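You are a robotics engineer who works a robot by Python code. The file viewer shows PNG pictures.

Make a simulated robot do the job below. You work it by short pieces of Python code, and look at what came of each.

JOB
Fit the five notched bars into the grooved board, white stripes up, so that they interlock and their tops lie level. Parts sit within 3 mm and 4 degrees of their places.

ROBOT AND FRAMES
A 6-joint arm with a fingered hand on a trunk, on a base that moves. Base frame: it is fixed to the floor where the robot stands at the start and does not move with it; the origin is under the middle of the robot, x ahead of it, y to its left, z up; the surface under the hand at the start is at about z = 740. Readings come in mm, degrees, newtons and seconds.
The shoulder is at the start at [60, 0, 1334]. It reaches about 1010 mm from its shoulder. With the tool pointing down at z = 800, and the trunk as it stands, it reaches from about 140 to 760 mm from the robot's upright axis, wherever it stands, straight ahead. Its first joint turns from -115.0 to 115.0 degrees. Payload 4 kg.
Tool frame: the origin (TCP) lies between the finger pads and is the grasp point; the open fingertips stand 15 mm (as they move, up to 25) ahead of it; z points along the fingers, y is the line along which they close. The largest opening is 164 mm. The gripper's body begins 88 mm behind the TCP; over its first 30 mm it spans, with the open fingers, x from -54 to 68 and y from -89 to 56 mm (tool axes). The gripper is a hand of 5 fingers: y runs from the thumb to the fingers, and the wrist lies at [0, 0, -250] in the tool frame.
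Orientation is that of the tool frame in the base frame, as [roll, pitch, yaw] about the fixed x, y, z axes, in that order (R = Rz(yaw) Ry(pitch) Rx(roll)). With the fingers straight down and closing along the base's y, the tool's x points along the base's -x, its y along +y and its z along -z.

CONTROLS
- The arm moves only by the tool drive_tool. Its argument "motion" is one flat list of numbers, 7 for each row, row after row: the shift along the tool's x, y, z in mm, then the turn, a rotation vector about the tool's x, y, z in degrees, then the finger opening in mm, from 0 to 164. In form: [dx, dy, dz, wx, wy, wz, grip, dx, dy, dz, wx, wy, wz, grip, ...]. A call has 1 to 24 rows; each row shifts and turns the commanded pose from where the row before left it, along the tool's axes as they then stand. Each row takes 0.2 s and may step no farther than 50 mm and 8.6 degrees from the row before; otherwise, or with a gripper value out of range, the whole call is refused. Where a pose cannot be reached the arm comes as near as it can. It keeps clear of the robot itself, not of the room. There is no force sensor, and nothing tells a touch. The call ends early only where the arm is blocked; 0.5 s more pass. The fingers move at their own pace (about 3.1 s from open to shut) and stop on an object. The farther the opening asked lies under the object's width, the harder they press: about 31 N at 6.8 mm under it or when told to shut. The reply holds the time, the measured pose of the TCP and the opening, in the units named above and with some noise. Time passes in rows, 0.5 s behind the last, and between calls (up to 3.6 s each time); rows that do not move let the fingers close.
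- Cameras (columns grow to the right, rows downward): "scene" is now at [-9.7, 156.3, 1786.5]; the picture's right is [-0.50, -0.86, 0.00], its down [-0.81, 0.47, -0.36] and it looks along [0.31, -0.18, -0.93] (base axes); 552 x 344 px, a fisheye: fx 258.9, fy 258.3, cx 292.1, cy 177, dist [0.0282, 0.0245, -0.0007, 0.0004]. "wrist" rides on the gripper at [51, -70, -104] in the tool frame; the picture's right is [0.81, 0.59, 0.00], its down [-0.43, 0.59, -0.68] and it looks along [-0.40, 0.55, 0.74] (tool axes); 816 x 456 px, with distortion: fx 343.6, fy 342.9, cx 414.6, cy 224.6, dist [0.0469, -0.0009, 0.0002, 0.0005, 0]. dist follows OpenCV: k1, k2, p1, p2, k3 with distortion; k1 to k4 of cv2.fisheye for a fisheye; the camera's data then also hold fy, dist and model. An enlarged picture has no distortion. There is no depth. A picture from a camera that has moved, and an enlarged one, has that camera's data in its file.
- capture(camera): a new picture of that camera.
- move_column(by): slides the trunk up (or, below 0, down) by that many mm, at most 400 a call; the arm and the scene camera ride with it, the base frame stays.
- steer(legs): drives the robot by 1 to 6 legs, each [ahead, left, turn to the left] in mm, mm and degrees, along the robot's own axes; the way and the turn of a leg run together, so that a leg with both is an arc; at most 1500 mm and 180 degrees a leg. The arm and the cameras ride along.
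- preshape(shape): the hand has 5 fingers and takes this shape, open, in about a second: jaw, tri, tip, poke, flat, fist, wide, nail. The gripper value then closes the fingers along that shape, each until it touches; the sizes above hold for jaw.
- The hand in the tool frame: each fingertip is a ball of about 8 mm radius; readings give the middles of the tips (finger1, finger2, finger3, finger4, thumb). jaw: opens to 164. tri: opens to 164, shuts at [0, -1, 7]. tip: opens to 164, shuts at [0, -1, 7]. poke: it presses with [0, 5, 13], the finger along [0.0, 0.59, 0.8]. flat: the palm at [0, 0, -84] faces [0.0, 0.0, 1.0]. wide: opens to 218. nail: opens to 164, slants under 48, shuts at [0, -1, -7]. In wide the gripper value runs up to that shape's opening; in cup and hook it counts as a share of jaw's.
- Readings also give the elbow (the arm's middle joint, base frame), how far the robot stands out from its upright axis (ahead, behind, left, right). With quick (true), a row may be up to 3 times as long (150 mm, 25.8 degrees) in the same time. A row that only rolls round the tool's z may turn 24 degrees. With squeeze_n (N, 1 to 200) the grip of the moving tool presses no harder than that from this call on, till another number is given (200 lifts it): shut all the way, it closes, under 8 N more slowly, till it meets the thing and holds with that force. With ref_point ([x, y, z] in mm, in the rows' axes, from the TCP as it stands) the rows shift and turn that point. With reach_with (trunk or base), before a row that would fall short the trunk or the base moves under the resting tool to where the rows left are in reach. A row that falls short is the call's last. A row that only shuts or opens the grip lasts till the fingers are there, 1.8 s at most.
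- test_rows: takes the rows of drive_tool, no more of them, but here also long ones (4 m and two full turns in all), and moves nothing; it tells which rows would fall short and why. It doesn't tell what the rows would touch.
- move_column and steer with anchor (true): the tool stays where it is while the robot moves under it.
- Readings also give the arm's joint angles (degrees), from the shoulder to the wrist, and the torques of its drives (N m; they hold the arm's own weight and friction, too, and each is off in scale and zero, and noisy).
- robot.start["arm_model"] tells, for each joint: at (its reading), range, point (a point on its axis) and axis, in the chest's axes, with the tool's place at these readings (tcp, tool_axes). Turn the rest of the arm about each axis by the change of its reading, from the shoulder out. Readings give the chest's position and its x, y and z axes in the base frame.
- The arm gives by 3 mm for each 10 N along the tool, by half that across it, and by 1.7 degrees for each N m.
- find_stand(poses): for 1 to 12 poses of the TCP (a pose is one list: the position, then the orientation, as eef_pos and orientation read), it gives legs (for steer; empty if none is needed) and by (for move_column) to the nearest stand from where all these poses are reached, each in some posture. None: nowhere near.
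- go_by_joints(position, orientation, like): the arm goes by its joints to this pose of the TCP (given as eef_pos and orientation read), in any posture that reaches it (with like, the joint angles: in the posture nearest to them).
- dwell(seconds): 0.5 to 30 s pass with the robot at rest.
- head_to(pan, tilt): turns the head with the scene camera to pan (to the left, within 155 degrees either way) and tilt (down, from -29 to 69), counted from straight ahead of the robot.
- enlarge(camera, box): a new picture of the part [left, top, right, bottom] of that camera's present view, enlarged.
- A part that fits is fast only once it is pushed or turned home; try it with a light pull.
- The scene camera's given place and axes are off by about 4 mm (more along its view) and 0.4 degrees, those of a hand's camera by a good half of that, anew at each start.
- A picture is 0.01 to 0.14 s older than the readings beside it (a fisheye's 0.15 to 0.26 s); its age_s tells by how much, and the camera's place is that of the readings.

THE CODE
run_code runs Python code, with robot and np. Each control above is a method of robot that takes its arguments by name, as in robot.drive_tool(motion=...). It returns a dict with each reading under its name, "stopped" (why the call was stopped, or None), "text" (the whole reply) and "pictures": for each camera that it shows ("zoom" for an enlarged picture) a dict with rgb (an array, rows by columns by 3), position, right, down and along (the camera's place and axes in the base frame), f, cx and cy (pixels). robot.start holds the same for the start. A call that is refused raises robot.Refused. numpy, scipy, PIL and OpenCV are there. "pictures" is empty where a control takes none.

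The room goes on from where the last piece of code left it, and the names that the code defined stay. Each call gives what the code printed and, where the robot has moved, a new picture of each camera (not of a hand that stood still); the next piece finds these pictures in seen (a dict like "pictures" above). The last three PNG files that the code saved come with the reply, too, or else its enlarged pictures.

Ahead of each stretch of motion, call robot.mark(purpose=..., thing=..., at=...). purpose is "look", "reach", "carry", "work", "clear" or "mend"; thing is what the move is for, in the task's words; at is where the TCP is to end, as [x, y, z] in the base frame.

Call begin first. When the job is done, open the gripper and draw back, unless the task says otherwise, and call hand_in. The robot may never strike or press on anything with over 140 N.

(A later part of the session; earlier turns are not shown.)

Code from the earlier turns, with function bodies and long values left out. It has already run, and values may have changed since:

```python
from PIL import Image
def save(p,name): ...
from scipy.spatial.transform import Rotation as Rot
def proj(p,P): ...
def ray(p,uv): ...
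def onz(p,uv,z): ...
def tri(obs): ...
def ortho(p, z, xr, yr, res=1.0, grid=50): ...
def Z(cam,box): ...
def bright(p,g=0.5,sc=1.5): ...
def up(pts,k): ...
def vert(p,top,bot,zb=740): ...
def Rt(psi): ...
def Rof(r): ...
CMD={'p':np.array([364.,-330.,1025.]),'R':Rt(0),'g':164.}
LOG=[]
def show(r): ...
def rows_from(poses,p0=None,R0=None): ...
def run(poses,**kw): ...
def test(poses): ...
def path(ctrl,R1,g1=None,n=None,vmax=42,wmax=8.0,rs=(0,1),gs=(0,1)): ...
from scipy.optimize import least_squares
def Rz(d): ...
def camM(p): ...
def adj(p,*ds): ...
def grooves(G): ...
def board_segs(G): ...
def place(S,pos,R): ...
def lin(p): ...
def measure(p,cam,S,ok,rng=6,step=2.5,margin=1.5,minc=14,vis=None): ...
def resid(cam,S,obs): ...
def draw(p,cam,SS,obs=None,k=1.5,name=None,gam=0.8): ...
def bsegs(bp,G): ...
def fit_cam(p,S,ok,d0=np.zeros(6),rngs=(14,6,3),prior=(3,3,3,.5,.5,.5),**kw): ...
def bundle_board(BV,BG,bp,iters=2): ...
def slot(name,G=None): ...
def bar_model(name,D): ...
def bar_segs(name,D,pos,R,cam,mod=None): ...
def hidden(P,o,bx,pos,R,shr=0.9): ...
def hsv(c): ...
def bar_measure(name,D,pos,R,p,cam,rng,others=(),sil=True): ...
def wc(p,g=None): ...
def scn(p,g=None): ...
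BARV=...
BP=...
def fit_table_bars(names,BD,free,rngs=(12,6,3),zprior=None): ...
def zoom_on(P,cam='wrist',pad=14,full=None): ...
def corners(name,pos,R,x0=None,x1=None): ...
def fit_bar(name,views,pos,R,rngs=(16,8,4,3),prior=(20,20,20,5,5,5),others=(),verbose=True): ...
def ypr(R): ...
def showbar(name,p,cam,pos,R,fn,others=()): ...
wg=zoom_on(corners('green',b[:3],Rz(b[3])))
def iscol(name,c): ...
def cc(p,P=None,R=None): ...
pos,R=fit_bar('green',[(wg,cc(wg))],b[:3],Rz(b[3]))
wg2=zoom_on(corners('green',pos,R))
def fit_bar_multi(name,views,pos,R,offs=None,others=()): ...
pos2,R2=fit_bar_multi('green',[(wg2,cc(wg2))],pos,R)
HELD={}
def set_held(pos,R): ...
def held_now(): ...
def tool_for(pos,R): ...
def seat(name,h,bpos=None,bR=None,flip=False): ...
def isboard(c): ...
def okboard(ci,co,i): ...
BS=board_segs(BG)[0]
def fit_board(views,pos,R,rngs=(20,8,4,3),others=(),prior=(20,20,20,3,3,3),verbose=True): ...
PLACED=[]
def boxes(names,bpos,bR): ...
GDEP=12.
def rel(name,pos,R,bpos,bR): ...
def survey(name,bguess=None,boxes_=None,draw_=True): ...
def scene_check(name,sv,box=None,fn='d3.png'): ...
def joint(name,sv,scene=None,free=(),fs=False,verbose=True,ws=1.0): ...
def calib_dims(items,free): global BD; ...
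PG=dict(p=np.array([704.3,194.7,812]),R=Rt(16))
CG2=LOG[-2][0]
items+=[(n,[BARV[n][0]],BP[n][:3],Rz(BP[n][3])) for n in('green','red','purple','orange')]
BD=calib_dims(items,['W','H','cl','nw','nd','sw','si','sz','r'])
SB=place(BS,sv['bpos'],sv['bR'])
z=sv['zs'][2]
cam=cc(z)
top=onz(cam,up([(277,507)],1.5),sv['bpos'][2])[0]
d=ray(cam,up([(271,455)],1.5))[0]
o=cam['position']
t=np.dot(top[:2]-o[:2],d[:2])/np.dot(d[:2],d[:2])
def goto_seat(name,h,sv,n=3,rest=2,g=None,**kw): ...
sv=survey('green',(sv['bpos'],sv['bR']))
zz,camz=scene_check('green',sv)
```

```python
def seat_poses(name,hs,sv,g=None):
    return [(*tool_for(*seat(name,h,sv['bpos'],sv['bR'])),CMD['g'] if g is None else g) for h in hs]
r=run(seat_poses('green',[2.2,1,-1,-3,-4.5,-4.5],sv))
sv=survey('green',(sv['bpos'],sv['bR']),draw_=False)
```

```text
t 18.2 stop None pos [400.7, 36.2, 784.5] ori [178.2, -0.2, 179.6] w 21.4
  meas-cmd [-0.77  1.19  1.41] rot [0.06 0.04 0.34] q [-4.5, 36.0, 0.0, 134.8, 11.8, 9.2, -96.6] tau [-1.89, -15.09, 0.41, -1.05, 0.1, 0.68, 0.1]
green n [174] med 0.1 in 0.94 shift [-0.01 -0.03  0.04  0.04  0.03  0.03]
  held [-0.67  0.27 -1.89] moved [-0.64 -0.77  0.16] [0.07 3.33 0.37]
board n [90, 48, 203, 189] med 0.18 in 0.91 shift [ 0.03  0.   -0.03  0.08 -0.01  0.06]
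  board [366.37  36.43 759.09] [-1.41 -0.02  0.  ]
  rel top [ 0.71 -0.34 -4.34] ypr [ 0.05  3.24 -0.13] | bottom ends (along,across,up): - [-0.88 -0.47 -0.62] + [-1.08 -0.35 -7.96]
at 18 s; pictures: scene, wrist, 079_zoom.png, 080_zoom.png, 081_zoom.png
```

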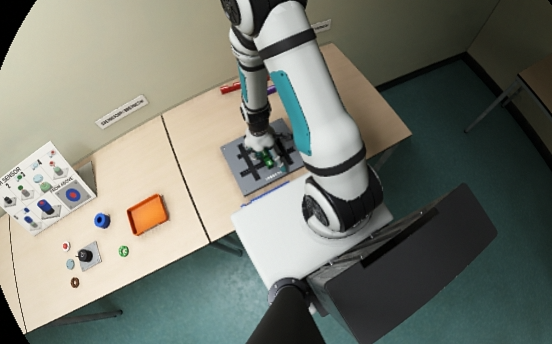

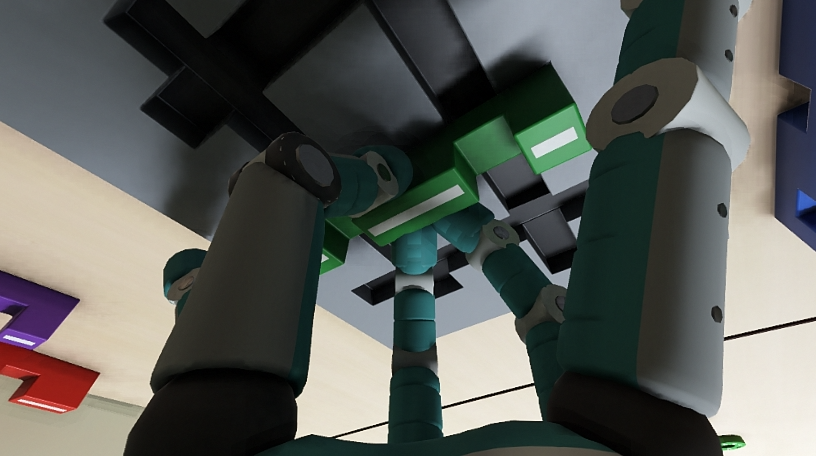

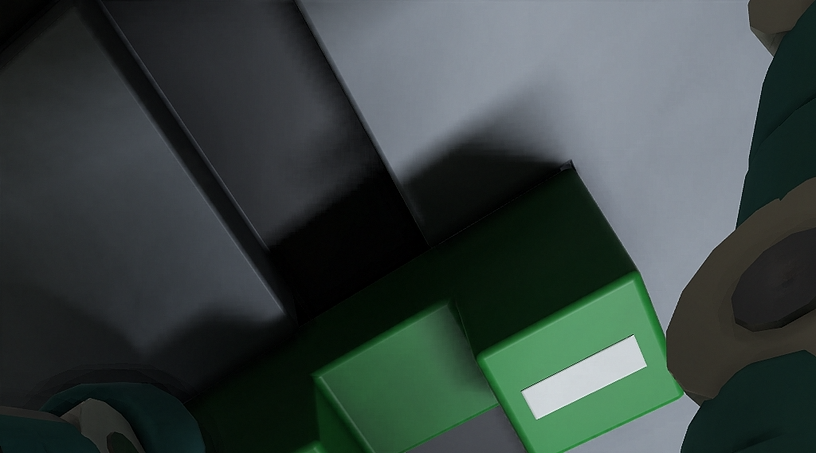

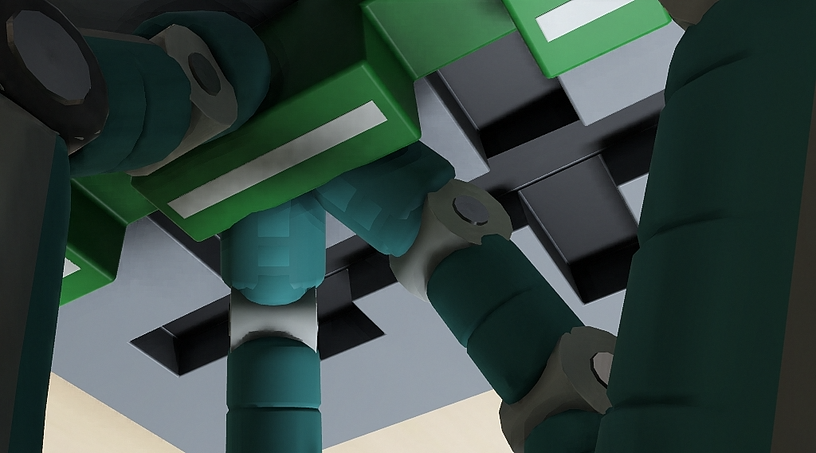

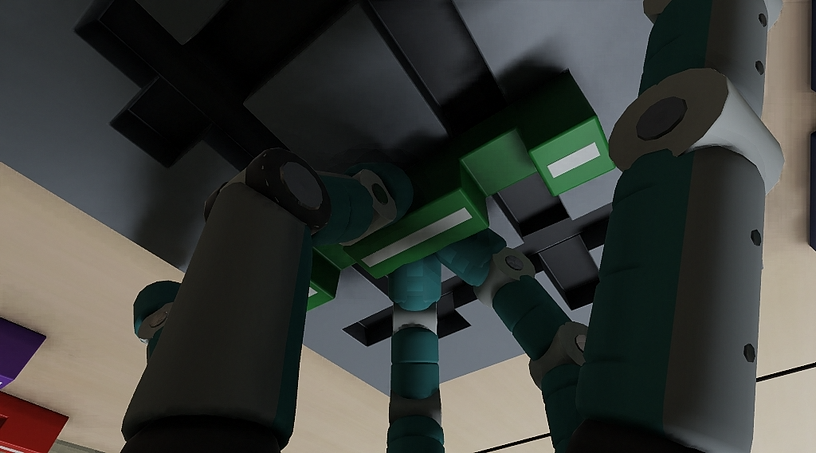

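```python
def bar_at(name,sv,along,across,h,pitch=0,yaw=0,roll=0):
    """pose by the middle of the bar's bottom"""
    P0,R0=seat(name,0,sv['bpos'],sv['bR']); Rr=Rot.from_euler('ZYX',[yaw,pitch,roll],degrees=True).as_matrix()
    return P0+R0@(np.array([along,across,h-30])+Rr@np.array([0,0,30.])),R0@Rr
g=CMD['g']
ps=[(*tool_for(*bar_at('green',sv,a,c,h,pitch=pt)),g) for a,c,h,pt in [(-0.3,-0.1,-3.6,3.0),(0.1,0,-3.5,2.7),(0.1,0,-4.0,2.0),(0,0,-5,1.2),(0,0,-6,0.8),(0,0,-6,0.8)]]
r=run(ps)
sv=survey('green',(sv['bpos'],sv['bR']),draw_=False); Image.fromarray(bright(sv['zb'],0.7)).save('d1.png')
```

```text
t 19.5 stop None pos [401.0, 35.2, 783.0] ori [178.2, 2.2, 179.2] w 21.6
  meas-cmd [-0.27 -0.16  1.6 ] rot [-0.05  0.08 -0.  ] q [-4.6, 35.9, 0.0, 136.5, 18.5, 5.4, -103.0] tau [-1.25, -16.79, 0.19, -1.86, 0.24, -0.05, 0.02]
green n [164] med 0.1 in 0.9 shift [-0.01 -0.01  0.01  0.26 -0.   -0.01]
  held [-0.24  0.29 -1.75] moved [0.43 0.03 0.14] [ 0.23 -1.53 -0.19]
board n [92, 55, 199, 184] med 0.21 in 0.91 shift [0.06 0.   0.   0.07 0.01 0.06]
  board [367.25  36.3  759.43] [-1.21 -0.06  0.05]
  rel top [-0.87  0.04 -6.53] ypr [-0.06 -0.7  -0.27] | bottom ends (along,across,up): - [-0.5  -0.03 -7.31] + [-0.51 -0.18 -5.73]
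at 20 s; pictures: scene, wrist, d1.png
```

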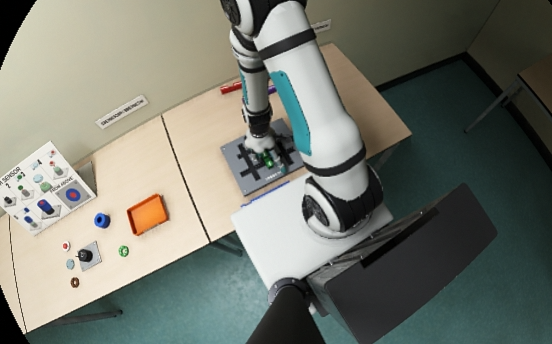

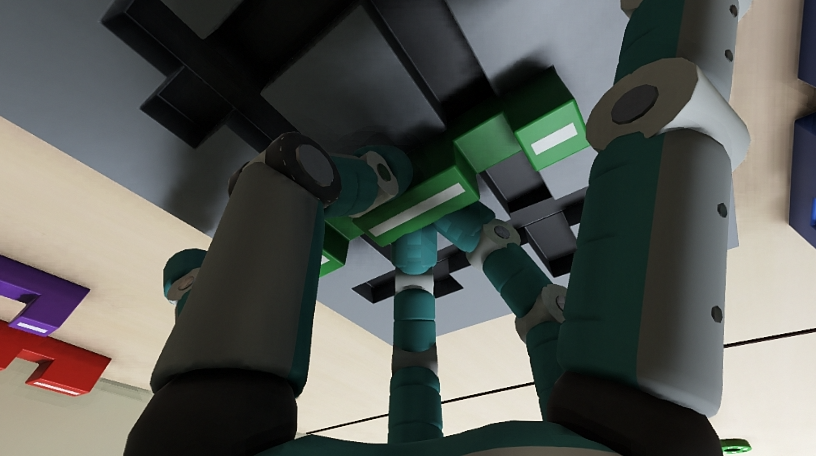

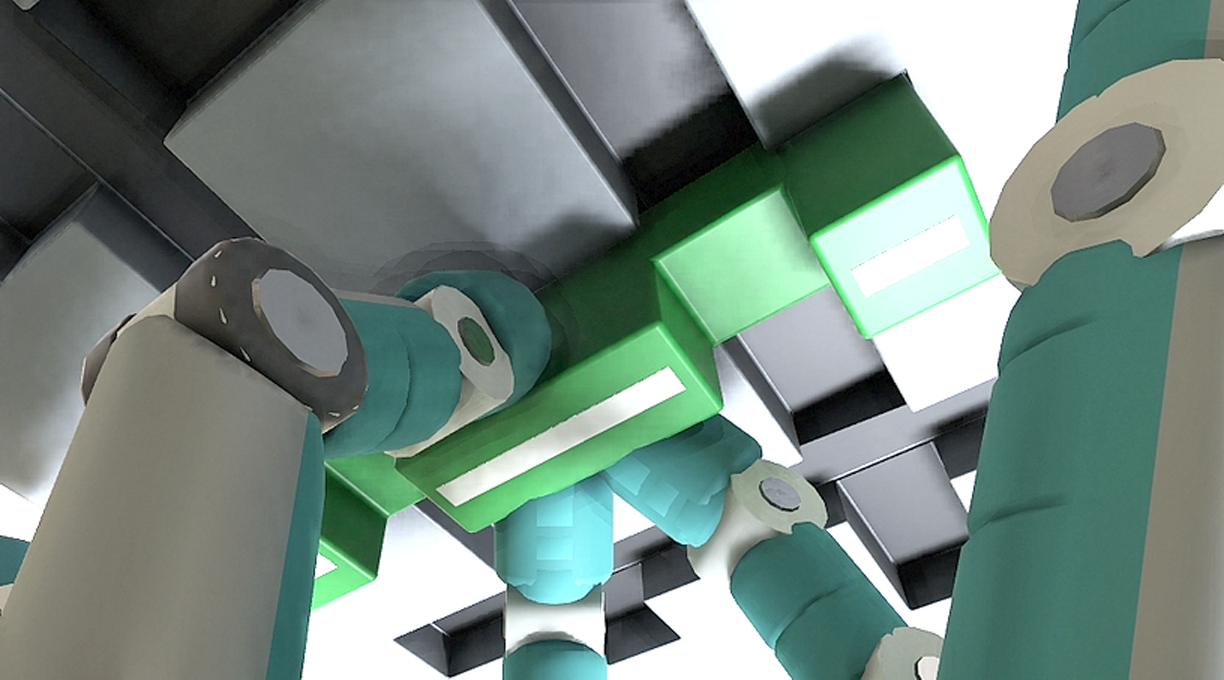

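```python
ps=[(*tool_for(*bar_at('green',sv,0,0,h,pitch=pt)),CMD['g']) for h,pt in [(-8,-0.4),(-10,-0.1),(-11.3,0)]]
r=run(ps)
robot.mark(purpose='clear',thing='green notched bar',at=[float(v) for v in CMD['p']+[0,0,40]])
r=run([(CMD['p'],CMD['R'],38)]); print(r['fingertips'])
def check_seated(name,bguess,fn='d1.png',boxes_=None):
    full=robot.capture(camera='wrist')['pictures']['wrist']
    bpos,bR=bguess; oth=boxes(PLACED,bpos,bR)
    wide=Z('wrist',[100,0,716,400])
    bpos,bR,_=fit_board([(wide,cc(wide))],bpos,bR,rngs=(16,8),others=oth,verbose=False)
    pos,R=seat(name,-GDEP,bpos,bR); zb=zoom_on(corners(name,pos,R),full=full,pad=25)
    zs=[Z('wrist',b) for b in (boxes_ or [[130,0,400,230],[330,140,620,340]])]
    bpos,bR,OB=fit_board([(z,cc(z)) for z in zs+[zb]],bpos,bR,rngs=(8,4,3),others=oth)
    o2=boxes([n for n in PLACED if n!=name],bpos,bR)
    pos,R=fit_bar_multi(name,[(zb,cc(zb))],*seat(name,-GDEP,bpos,bR),offs=[(0,0,0),(0,0,-2)],others=o2)
    print('  board',bpos,ypr(bR)); rel(name,pos,R,bpos,bR); showbar(name,zb,cc(zb),pos,R,fn,o2)
    return bpos,bR
PLACED.append('green'); GDEP=13.
BW=check_seated('green',(sv['bpos'],sv['bR']))
```

```text
t 20.4 stop None pos [402.5, 34.9, 775.7] ori [178.0, 1.7, 179.2] w 21.6
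  meas-cmd [ 0.38 -0.42 -0.93] rot [-0.12 -0.11 -0.06] q [-4.4, 37.0, 0.0, 135.6, 19.7, 5.8, -104.5] tau [-1.44, -17.21, 0.33, -2.29, 0.27, -0.22, -0.12]
t 22.1 stop None pos [402.6, 34.8, 775.9] ori [178.0, 1.7, 179.2] w 37.3
  meas-cmd [ 0.48 -0.52 -0.73] rot [-0.12 -0.11 -0.06] q [-4.4, 37.0, 0.0, 135.6, 19.7, 5.8, -104.4] tau [-1.44, -16.59, 0.44, -2.43, 0.14, 0.03, 0.0]
[[111.5, -36.3, -9.8], [15.6, 21.4, 6.7], [-15.9, 22.0, 7.2], [-112.5, -36.2, -10.0], [0.2, -27.7, 6.6]]
board n [78, 203, 181] med 0.16 in 0.94 shift [ 0.02  0.08 -0.01  0.05 -0.02 -0.  ]
green n [177] med 0.11 in 0.95 shift [ 0.01 -0.02  0.02  0.04  0.02  0.01]
  board [366.6   36.94 759.35] [-1.25  0.05  0.09]
  rel top [  0.48  -0.72 -11.74] ypr [0.07 0.1  0.03] | bottom ends (along,across,up): - [  0.43  -0.79 -11.62] + [  0.43  -0.62 -11.86]
at 22 s; pictures: scene, wrist, d1.png
```

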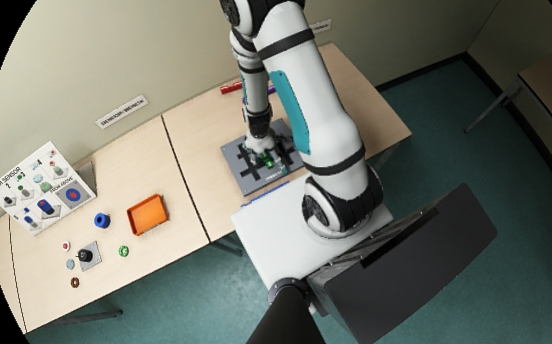

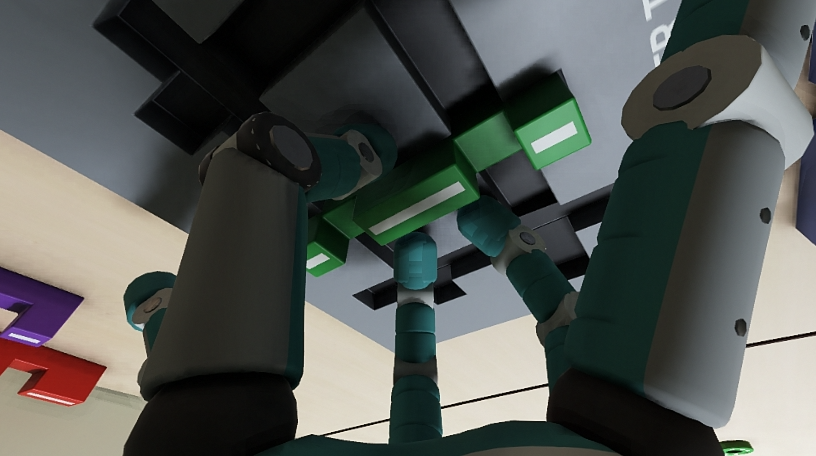

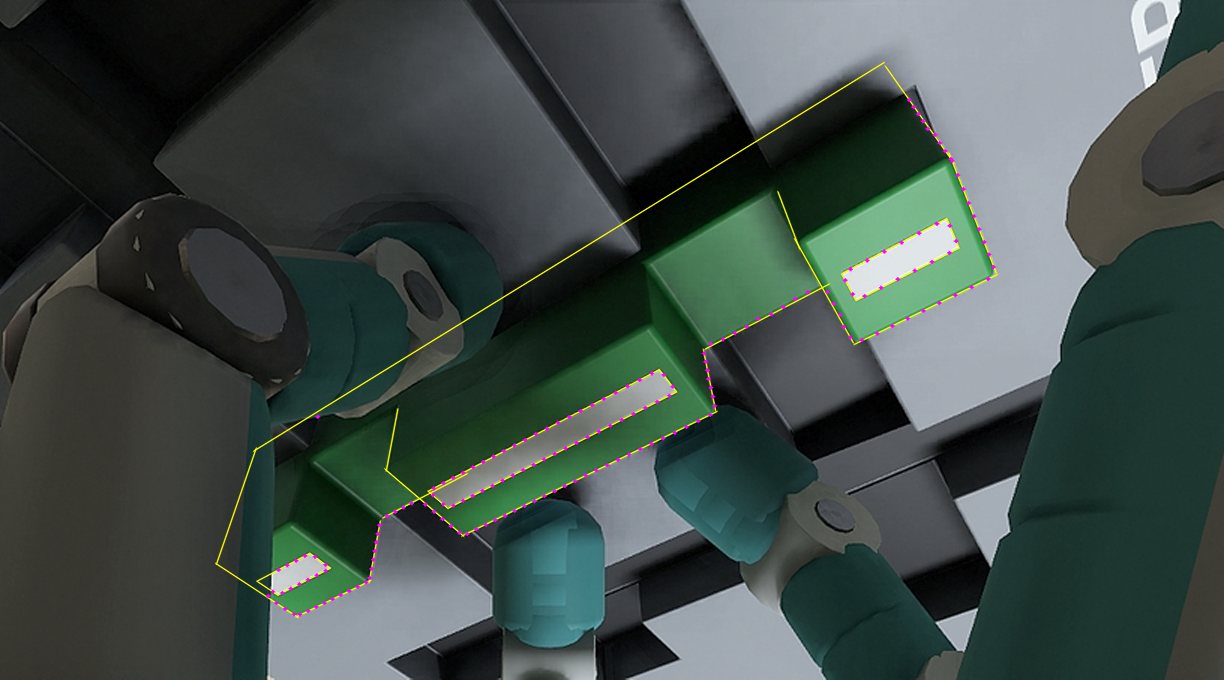

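```python
GDEP=11.8
def grasp_pose(pos,R,along,psi_off,h=1.0,y=0.5):
    yaw=ypr(R)[0]; Q=Rt(yaw+psi_off); return pos+Rz(yaw)@np.array([along,0,0])+np.array([0,0,h])-Q@np.array([0,y,0]),Q
b=np.array([755.3,-55.6,770.2,79.85]); P,Q=grasp_pose(b[:3],Rz(b[3]),-42,-180); print(P,ypr(Q))
robot.mark(purpose='reach',thing='red notched bar',at=[float(v) for v in P])
H=P+[0,0,40]
ps=path([CMD['p']+[0,0,130],H+[0,0,70],H],Q,g1=46,rs=(0.08,0.95),gs=(0.1,0.3),wmax=8.4); ps+=[ps[-1]]
print(len(ps),test(ps)); print(np.array([p[0] for p in ps[:5]]))
r=run(ps)
zr=zoom_on(corners('red',b[:3],Rz(b[3])),full=robot.capture(camera='wrist')['pictures']['wrist'])
pos,R=fit_bar_multi('red',[(zr,cc(zr))],b[:3],Rz(b[3]),offs=[(0,0,0),(2,2,0),(-2,-2,0),(2,-2,0),(-2,2,0)]); print(pos,ypr(R))
showbar('red',zr,cc(zr),pos,R,'d1.png');
```

```text
[747.41 -96.85 771.2 ] [  79.85    0.   -180.  ]
19 every row is in reach
fingertips at the last pose, as now bent (base frame): [[731.0, 19.0, 821.0], [770.0, -84.0, 805.0], [766.0, -116.0, 805.0], [692.0, -200.0, 822.0], [720.0, -92.0, 805.0]]
[[403.5   34.79 790.41]
 [409.26  32.58 806.64]
 [420.94  28.11 822.83]
 [438.1   21.55 836.91]
 [459.34  13.42 848.17]]
t 26.2 stop None pos [746.9, -96.9, 809.7] ori [-179.8, 0.0, 79.8] w 45.3
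  meas-cmd [-0.51 -0.05 -1.5 ] rot [ 0.04  0.2  -0.05] q [8.1, 67.1, 0.0, 58.5, 0.2, 54.4, 1.9] tau [-1.25, -29.35, 0.29, -7.54, 0.31, 0.06, -0.03]
red n [264] med 0.09 in 1.0 shift [ 0.   -0.   -0.    0.01  0.    0.  ]
[757.44 -58.61 770.35] [79.96  0.   -0.34]
at 26 s; pictures: scene, wrist, d1.png
```

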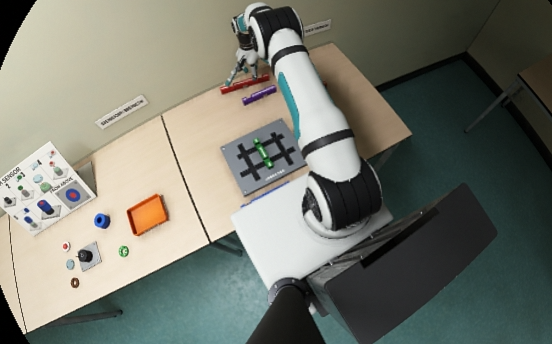

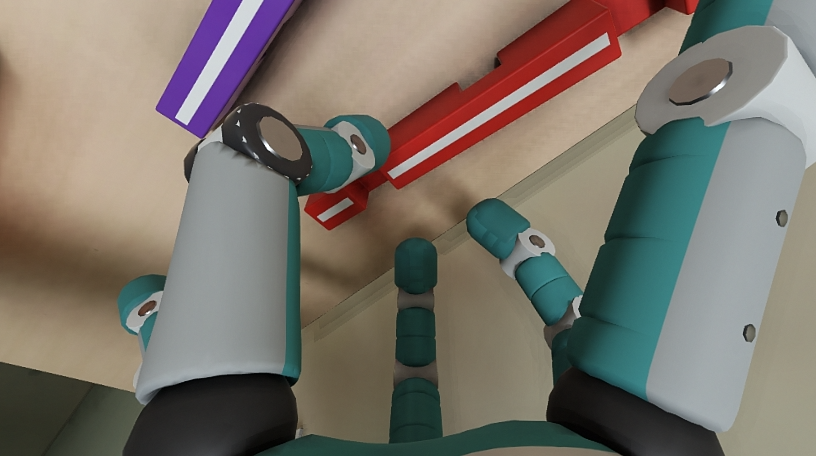

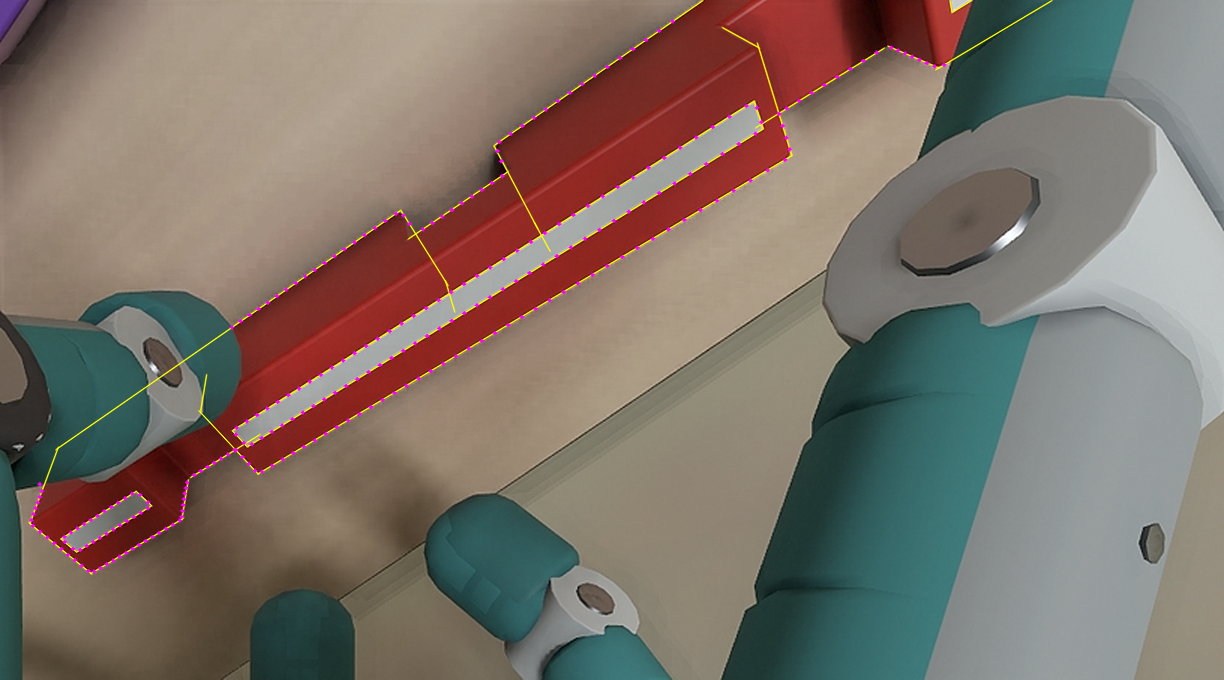

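```python
MP=np.array([51.2,-73.0,-104.5]); bp=np.array([366.5,34.5,759.4,-1.25])
pos,R=fit_bar('red',[(zr,cc(zr))],pos+CMD['R']@np.array([0.2,-2.2,0]),R,rngs=(4,3)); print(pos,ypr(R))
P,Q=grasp_pose(pos,R,-41,-180,h=0.8,y=-1.5); print(P)
ps=path([P+[0,0,20],P],Q,g1=36,n=4); ps+=[(P,Q,8)]
r=run(ps); print(r['fingertips'])
def in_hand(name,pos,R):
    full=robot.capture(camera='wrist')['pictures']['wrist']
    z=zoom_on(corners(name,pos,R),full=full,pad=20)
    p2,R2=fit_bar_multi(name,[(z,cc(z))],pos,R,offs=[(0,0,-3),(0,2,-4),(0,-2,-2),(0,0,0)]); set_held(p2,R2)
    print(p2,ypr(R2),'in tool',HELD['p']); showbar(name,z,cc(z),p2,R2,'d1.png'); return p2,R2
pos2,R2=in_hand('red',pos,R)
```

```text
red n [264] med 0.09 in 1.0 shift [-0. -0.  0.  0.  0.  0.]
[755.31 -58.03 770.35] [79.96  0.   -0.34]
[749.64 -98.66 771.15]
t 28.8 stop None pos [748.0, -99.0, 772.1] ori [-180.0, -0.1, 80.0] w 19.1
  meas-cmd [-1.64 -0.34  0.95] rot [ 0.1  -0.02  0.04] q [8.2, 72.2, 0.0, 54.9, 0.2, 52.8, 1.8] tau [-1.03, -29.96, -0.11, -7.54, 0.14, 0.06, 0.09]
[[102.4, -33.1, -2.1], [6.8, 12.8, 4.6], [-5.9, 13.3, 5.4], [-102.7, -33.3, -1.3], [0.1, -16.1, 6.3]]
red n [188] med 0.1 in 0.99 shift [-0.02 -0.02  0.02  0.02 -0.03  0.02]
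[755.33 -58.87 771.17] [80.27  0.49 -2.19] in tool [40.18 -1.33 -0.02]
at 29 s; pictures: scene, wrist, d1.png
```

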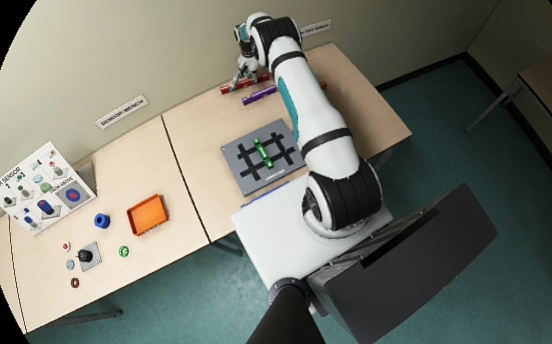

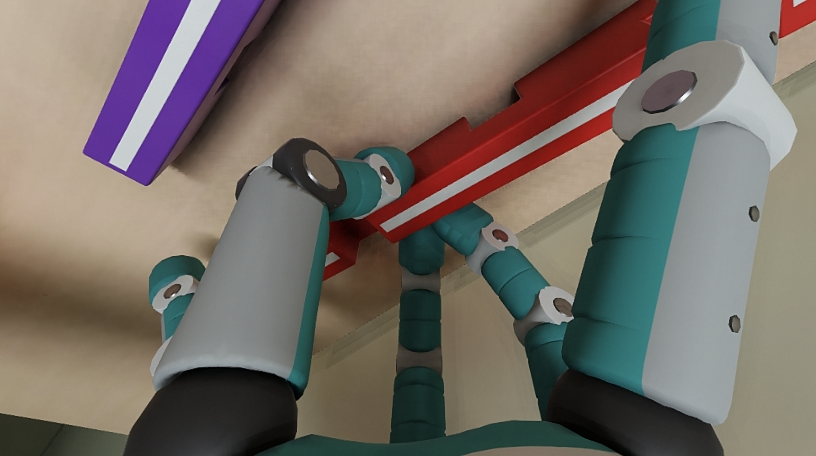

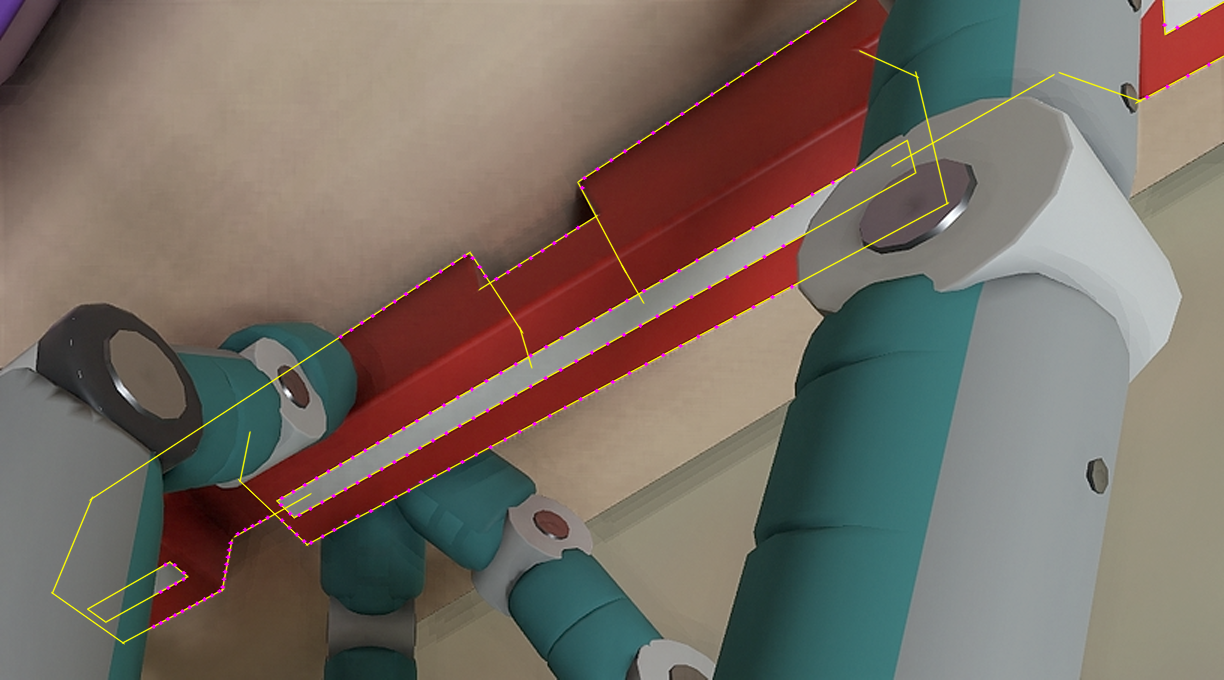

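```python
P,Q=tool_for(*seat('red',24)); print(P,ypr(Q))
robot.mark(purpose='carry',thing='red notched bar',at=[float(v) for v in tool_for(*seat('red',-12))[0]])
ps=path([CMD['p']+[0,0,150],P+[0,0,50],P],Q,vmax=34,rs=(0.1,0.85)); ps+=[ps[-1]]*2
print(len(ps),test(ps)); print(np.array([p[0] for p in ps[:5]]))
r=run(ps); print(r['fingertips'])
sv=survey('red')
```

```text
[366.68  -7.78 813.22] [  88.42   -0.48 -177.8 ]
19 every row is in reach
fingertips at the last pose, as now bent (base frame): [[336.0, 95.0, 818.0], [379.0, -1.0, 808.0], [379.0, -14.0, 808.0], [329.0, -110.0, 816.0], [350.0, -7.0, 808.0]]
[[748.16 -98.31 786.65]
 [741.72 -96.78 805.2 ]
 [728.03 -93.53 823.73]
 [707.41 -88.64 839.36]
 [681.77 -82.56 851.14]]
t 32.8 stop None pos [365.7, -7.8, 815.2] ori [-177.6, -0.5, 88.3] w 19.1
  meas-cmd [-0.98 -0.02  1.98] rot [ 0.03  0.2  -0.12] q [2.0, 29.0, 0.0, 140.7, 2.2, 12.7, -2.5] tau [-1.37, -14.97, 0.32, -2.4, 0.15, 0.19, 0.02]
[[89.7, -29.3, 4.7], [8.0, 13.2, 5.6], [-8.3, 13.1, 5.2], [-100.1, -32.7, -0.3], [0.1, -16.1, 6.3]]
red n [190] med 0.1 in 0.98 shift [ 0.01  0.02 -0.01 -0.04 -0.01 -0.02]
  held [40.1  -1.12  1.64] moved [-0.08  0.21  1.66] [ 0.15 -1.98  1.  ]
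board n [105, 72, 96, 191] med 0.14 in 0.94 shift [ 0.13  0.03  0.13  0.01  0.04 -0.01]
  board [366.75  33.25 759.32] [-1.2  -0.17 -0.06]
  rel top [ 1.13 -0.02 22.41] ypr [-0.97  1.96  0.32] | bottom ends (along,across,up): - [ 0.18  2.03 26.2 ] + [ 0.02 -1.7  18.65]
at 33 s; pictures: scene, wrist, d1.png, d2.png
```

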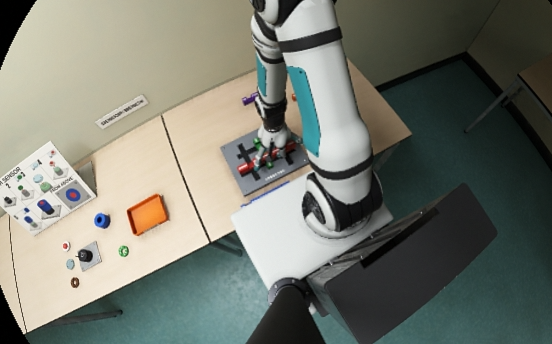

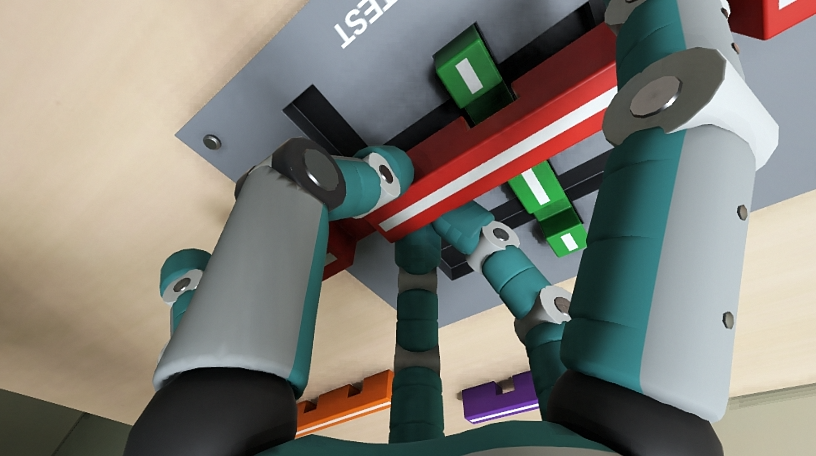

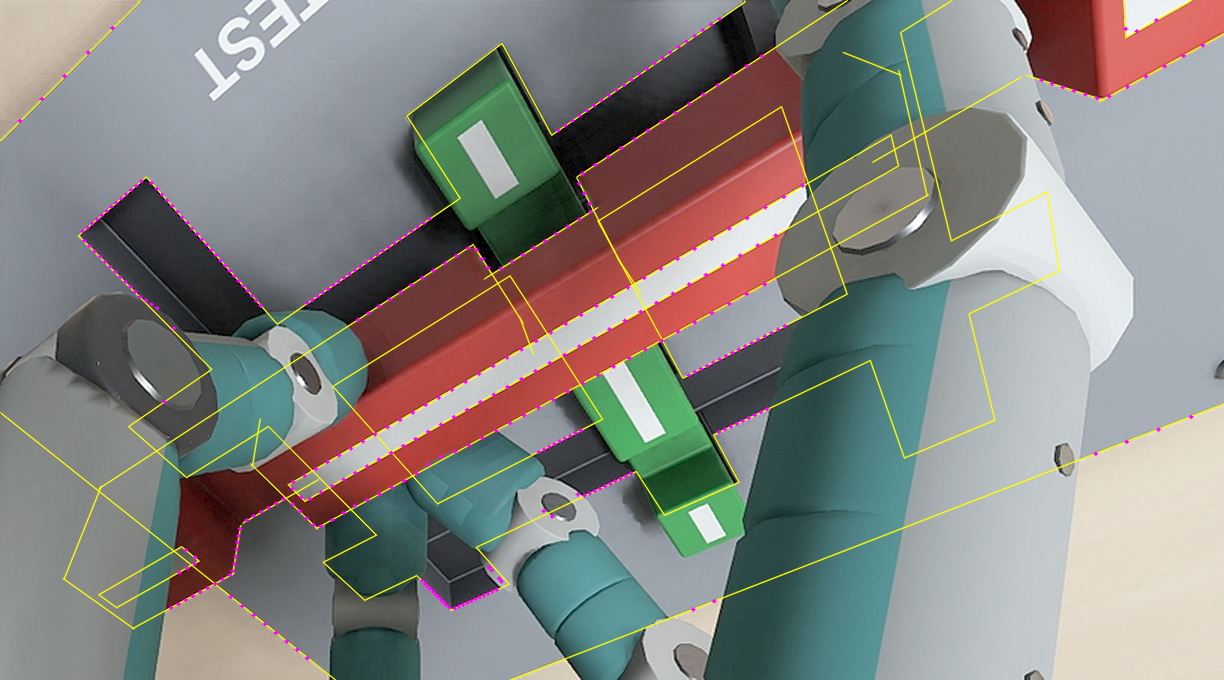

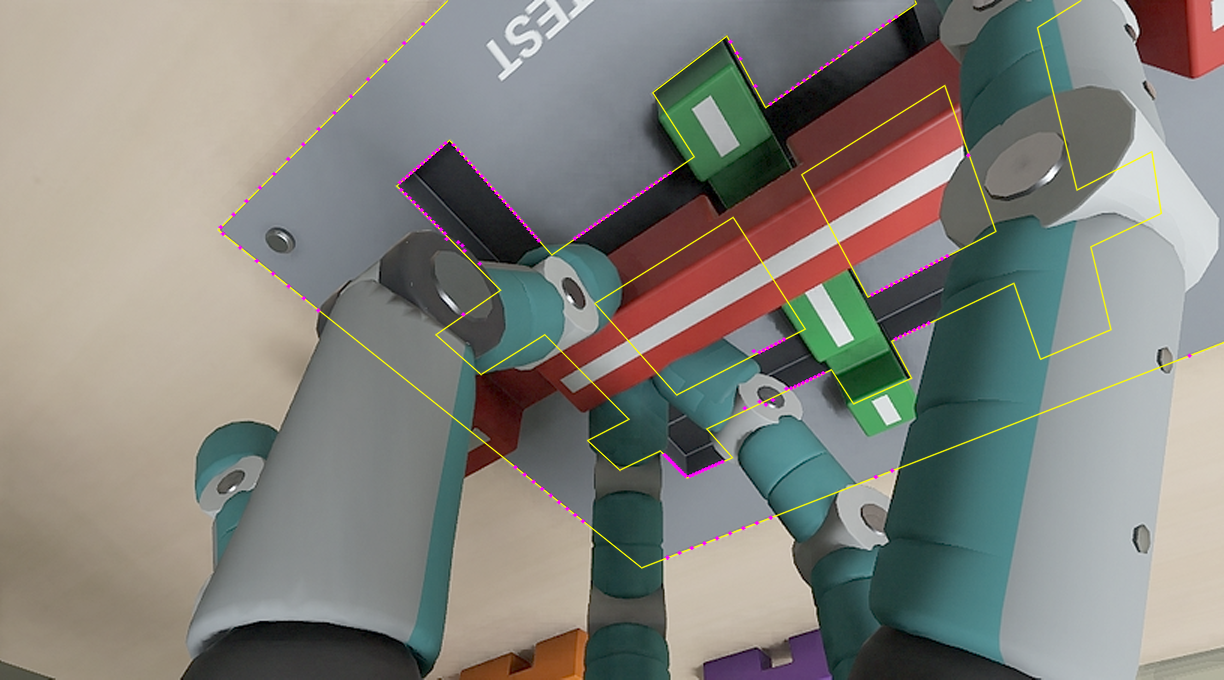

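```python
def placed_off(name,views,sv,held=None):
    bpos,bR=sv['bpos'],sv['bR']; o2=boxes([n for n in PLACED if n!=name],bpos,bR)
    if held: o2=o2+[(bar_model(held,BD)[2],sv['pos'],sv['R'])]
    pos,R=fit_bar(name,views,*seat(name,-GDEP,bpos,bR),rngs=(8,4,3),prior=(3,3,.1,.03,.03,1),others=o2)
    return rel(name,pos,R,bpos,bR)
zz,camz=scene_check('red',sv)
joint('red',sv,(zz,camz))
placed_off('green',[(sv['zb'],cc(sv['zb']))],sv,'red'); placed_off('green',[(zz,camz)],sv,'red');
```

```text
board n [395] med 0.1 in 0.99 shift [-0.89  2.34  0.87  0.05  0.07 -0.04]
red n [282] med 0.14 in 0.94 shift [ 0.61 -0.18  0.   -0.    0.   -0.02]
scene only (height from wrist):
  rel top [ 0.96 -0.64 22.41] ypr [-0.99  1.96  0.32] | bottom ends (along,across,up): - [ 0.02  1.46 26.2 ] + [-0.15 -2.36 18.65]
[(109, 0.16), (46, 0.09), (73, 0.34), (79, 0.15), (106, 0.15), (116, 0.15), (197, 0.12), (192, 0.13), (397, 0.16), (282, 0.18)] cam [ 0.1   0.14 -0.02  0.04 -0.03 -0.01] f% 0.0 {}
  rel top [ 1.11 -0.1  22.45] ypr [-0.93  1.89  0.3 ] | bottom ends (along,across,up): - [ 0.2   1.86 26.1 ] + [ 0.05 -1.72 18.83]
green n [172] med 0.17 in 0.93 shift [ 0.21 -0.6   0.15  0.01  0.    0.02]
  rel top [  0.22  -0.6  -11.65] ypr [0.02 0.   0.01] | bottom ends (along,across,up): - [  0.22  -0.61 -11.64] + [  0.22  -0.57 -11.65]
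green n [120] med 0.25 in 0.91 shift [ 0.47 -0.46  0.    0.   -0.    0.04]
  rel top [  0.48  -0.45 -11.8 ] ypr [ 0.04 -0.    0.  ] | bottom ends (along,across,up): - [  0.49  -0.5  -11.8 ] + [  0.49  -0.4  -11.8 ]
at 33 s; pictures: d3.png
```

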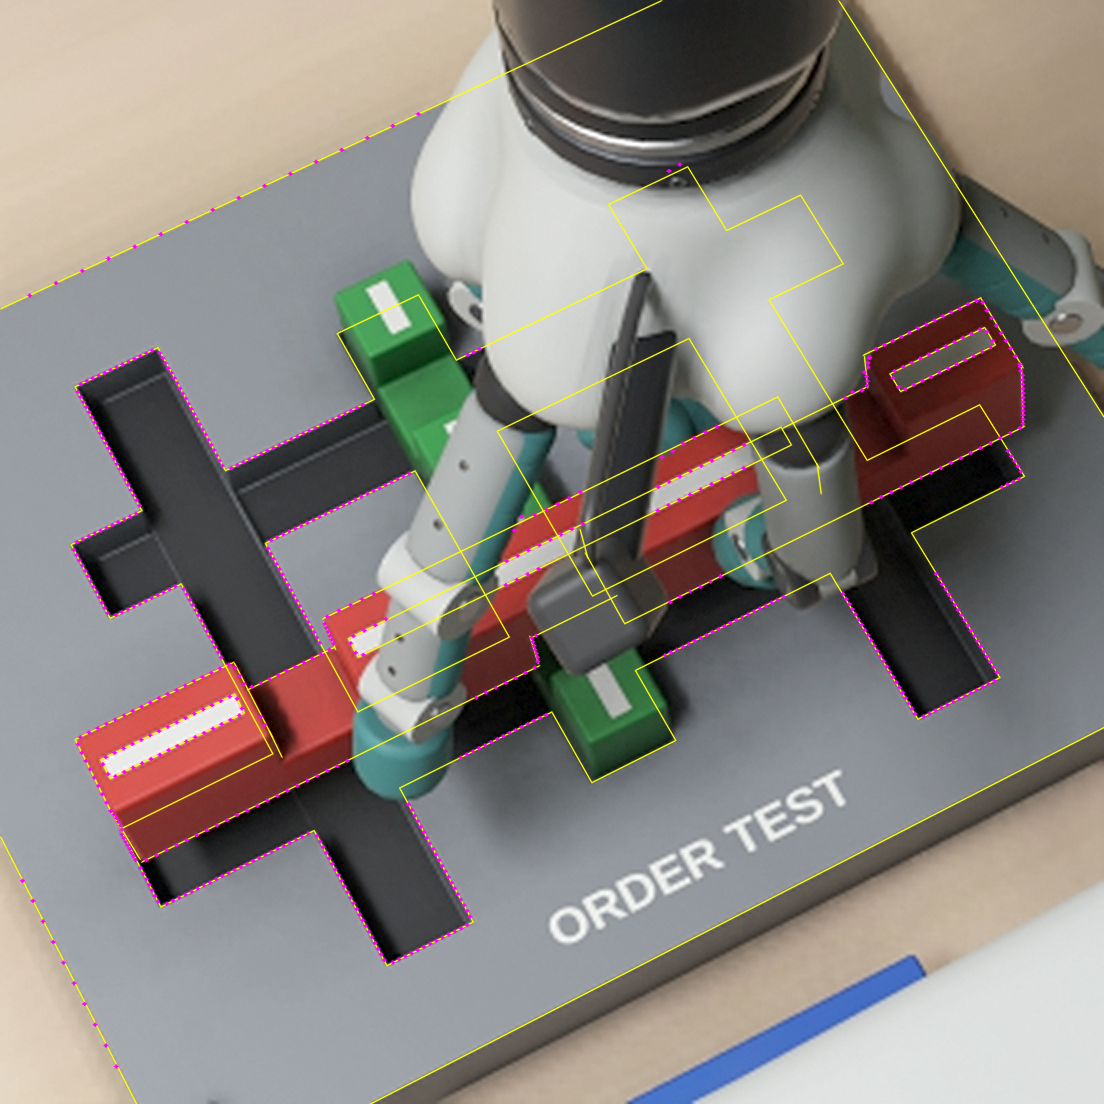

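```python
P,Q=tool_for(*bar_at('red',sv,-0.3,-0.18,5.5))
ps=path([P],Q,n=5,rs=(0,0.7)); ps+=[ps[-1]]*2
r=run(ps); print(r['fingertips'])
sv=survey('red',(sv['bpos'],sv['bR']),draw_=False); zz,camz=scene_check('red',sv)
Pj,Rj,_,_=joint('red',sv,(zz,camz))
```

```text
t 34.5 stop None pos [367.5, -8.2, 794.6] ori [-178.0, -2.4, 89.5] w 18.7
  meas-cmd [-0.04  1.04 -0.35] rot [-0.03  0.14  0.1 ] q [3.7, 32.7, 0.0, 139.7, 14.0, 9.9, -17.0] tau [-1.41, -15.97, -0.28, -1.72, 0.26, 0.09, -0.06]
[[89.7, -29.3, 4.7], [8.0, 13.2, 5.6], [-7.9, 12.0, 6.0], [-100.1, -32.7, -0.3], [0.1, -16.1, 6.3]]
red n [188] med 0.12 in 0.97 shift [ 0.    0.02  0.   -0.02 -0.01 -0.01]
  held [39.97 -1.1   1.62] moved [-0.13  0.02 -0.02] [0.4  0.33 0.09]
board n [78, 45, 97, 169] med 0.13 in 0.98 shift [ 0.13  0.02  0.09  0.02  0.02 -0.01]
  board [366.82  32.99 759.98] [-1.25 -0.11 -0.07]
  rel top [-0.19 -0.09  4.85] ypr [-0.03 -0.34  0.35] | bottom ends (along,across,up): - [-0.01  0.15  4.21] + [-0.01  0.03  5.5 ]
board n [370] med 0.1 in 0.98 shift [-1.12  2.63  0.66  0.06  0.02  0.01]
red n [275] med 0.12 in 0.96 shift [ 0.59 -0.14  0.   -0.    0.    0.21]
scene only (height from wrist):
  rel top [-0.31 -0.68  4.85] ypr [ 0.18 -0.33  0.35] | bottom ends (along,across,up): - [-0.13 -0.84  4.21] + [-0.14 -0.16  5.5 ]
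[(78, 0.09), (44, 0.15), (45, 0.26), (72, 0.17), (100, 0.15), (113, 0.16), (170, 0.13), (184, 0.13), (375, 0.16), (275, 0.17)] cam [ 0.03  0.07 -0.    0.02 -0.01 -0.01] f% 0.0 {}
  rel top [-0.38 -0.14  4.89] ypr [ 0.09 -0.51  0.31] | bottom ends (along,across,up): - [-0.11 -0.14  3.91] + [-0.12  0.19  5.87]
at 35 s; pictures: scene, wrist, d3.png
```

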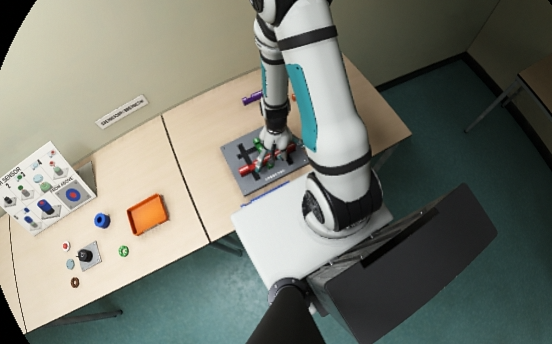

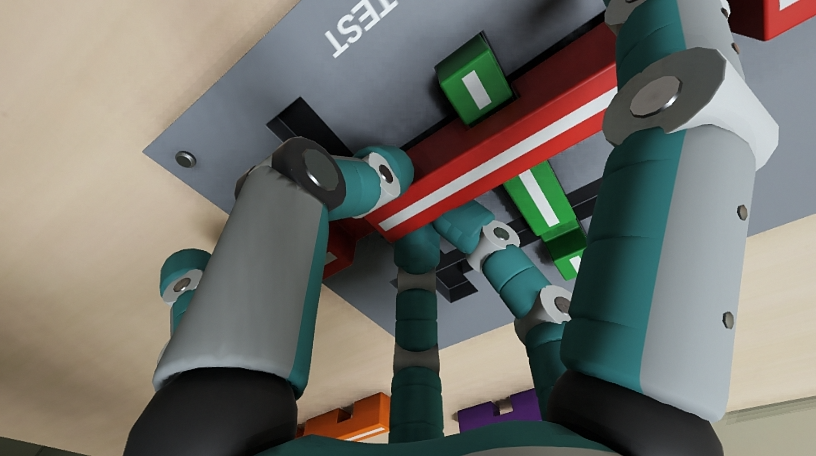

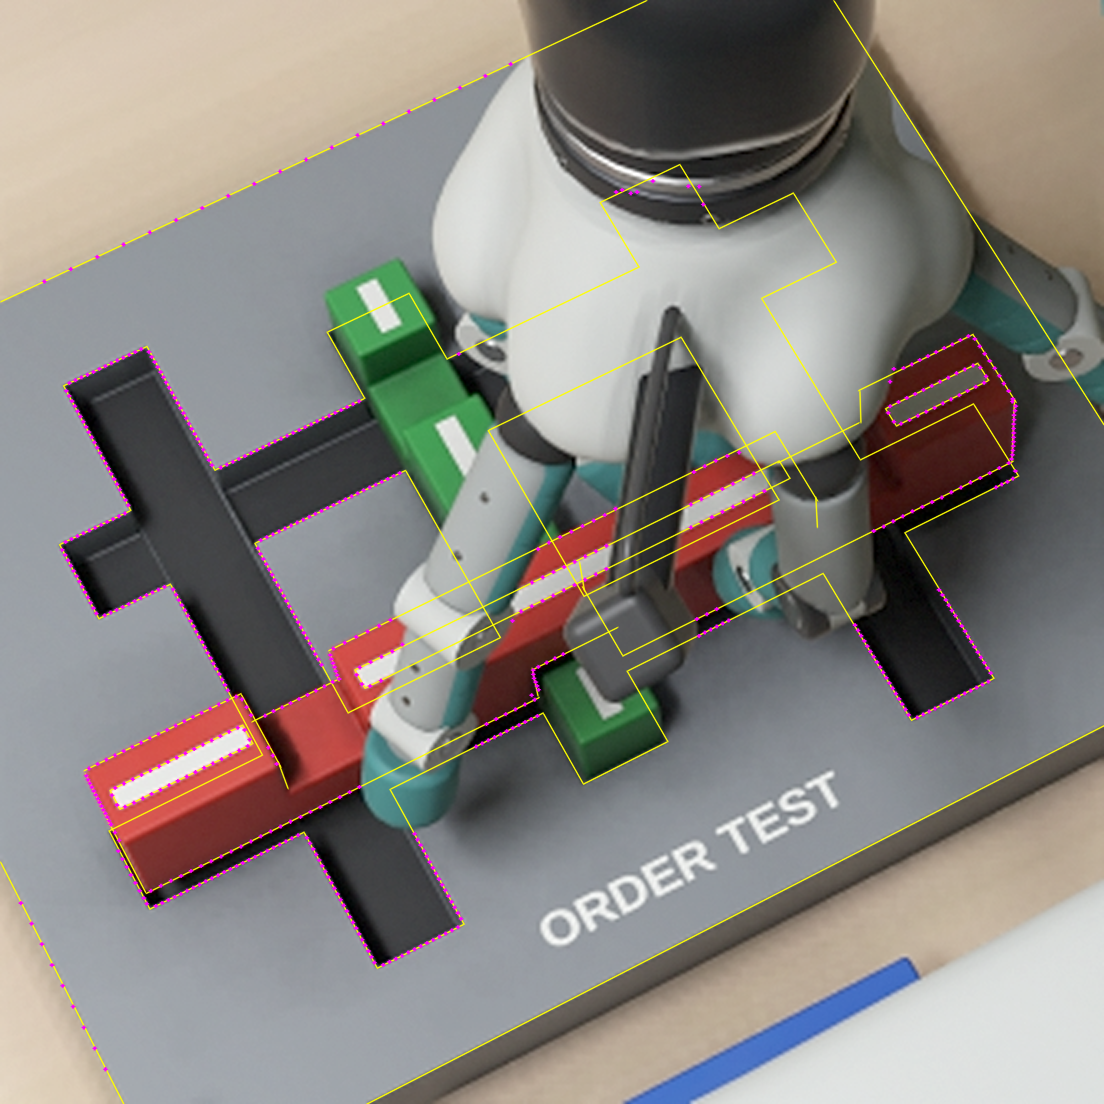

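```python
def down_rows(sv,hs,name,shift=(0,0),h0=None):
    """straight down along the board's normal from the present pose, with a small shift (along, across)"""
    P0,R0=seat(name,0,sv['bpos'],sv['bR']); h0=sv['rel'][2][:,2].mean() if h0 is None else h0
    return [(CMD['p']+R0@np.array([shift[0],shift[1],h-h0]),CMD['R'],CMD['g']) for h in hs]
r=run(down_rows(sv,[4,2.7,1.4,0,-1.5,-3,-3],'red',(-0.15,0.0)))
sv=survey('red',(sv['bpos'],sv['bR']),draw_=False); zz,camz=scene_check('red',sv)
```

```text
t 36.1 stop None pos [366.7, -10.4, 787.3] ori [-178.0, -2.4, 89.5] w 19.4
  meas-cmd [-0.85 -1.    0.21] rot [-0.03  0.14  0.1 ] q [3.8, 34.4, 0.0, 139.2, 15.8, 8.8, -18.8] tau [-1.09, -15.62, -0.1, -2.05, 0.09, 0.27, 0.09]
red n [171] med 0.09 in 0.97 shift [ 0.01  0.18 -0.01 -0.21  0.02 -0.12]
  held [40.13 -1.31  1.78] moved [ 0.17 -0.2   0.16] [-0.59 -0.49  0.09]
board n [58, 23, 82, 110] med 0.19 in 0.91 shift [ 0.1   0.01  0.1   0.03 -0.    0.01]
  board [366.68  33.04 760.27] [-1.25 -0.11 -0.07]
  rel top [-0.21 -0.02 -3.44] ypr [-0.12  0.15 -0.24] | bottom ends (along,across,up): - [-0.28  0.09 -3.15] + [-0.29 -0.39 -3.73]
board n [309] med 0.1 in 1.0 shift [-1.09  2.59  0.4   0.08  0.03  0.01]
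red n [266] med 0.11 in 0.94 shift [ 0.11  0.19  0.   -0.    0.    0.1 ]
scene only (height from wrist):
  rel top [-0.01 -0.13 -3.43] ypr [-0.02  0.15 -0.24] | bottom ends (along,across,up): - [-0.09 -0.21 -3.14] + [-0.09 -0.3  -3.73]
at 36 s; pictures: scene, wrist, d3.png
```

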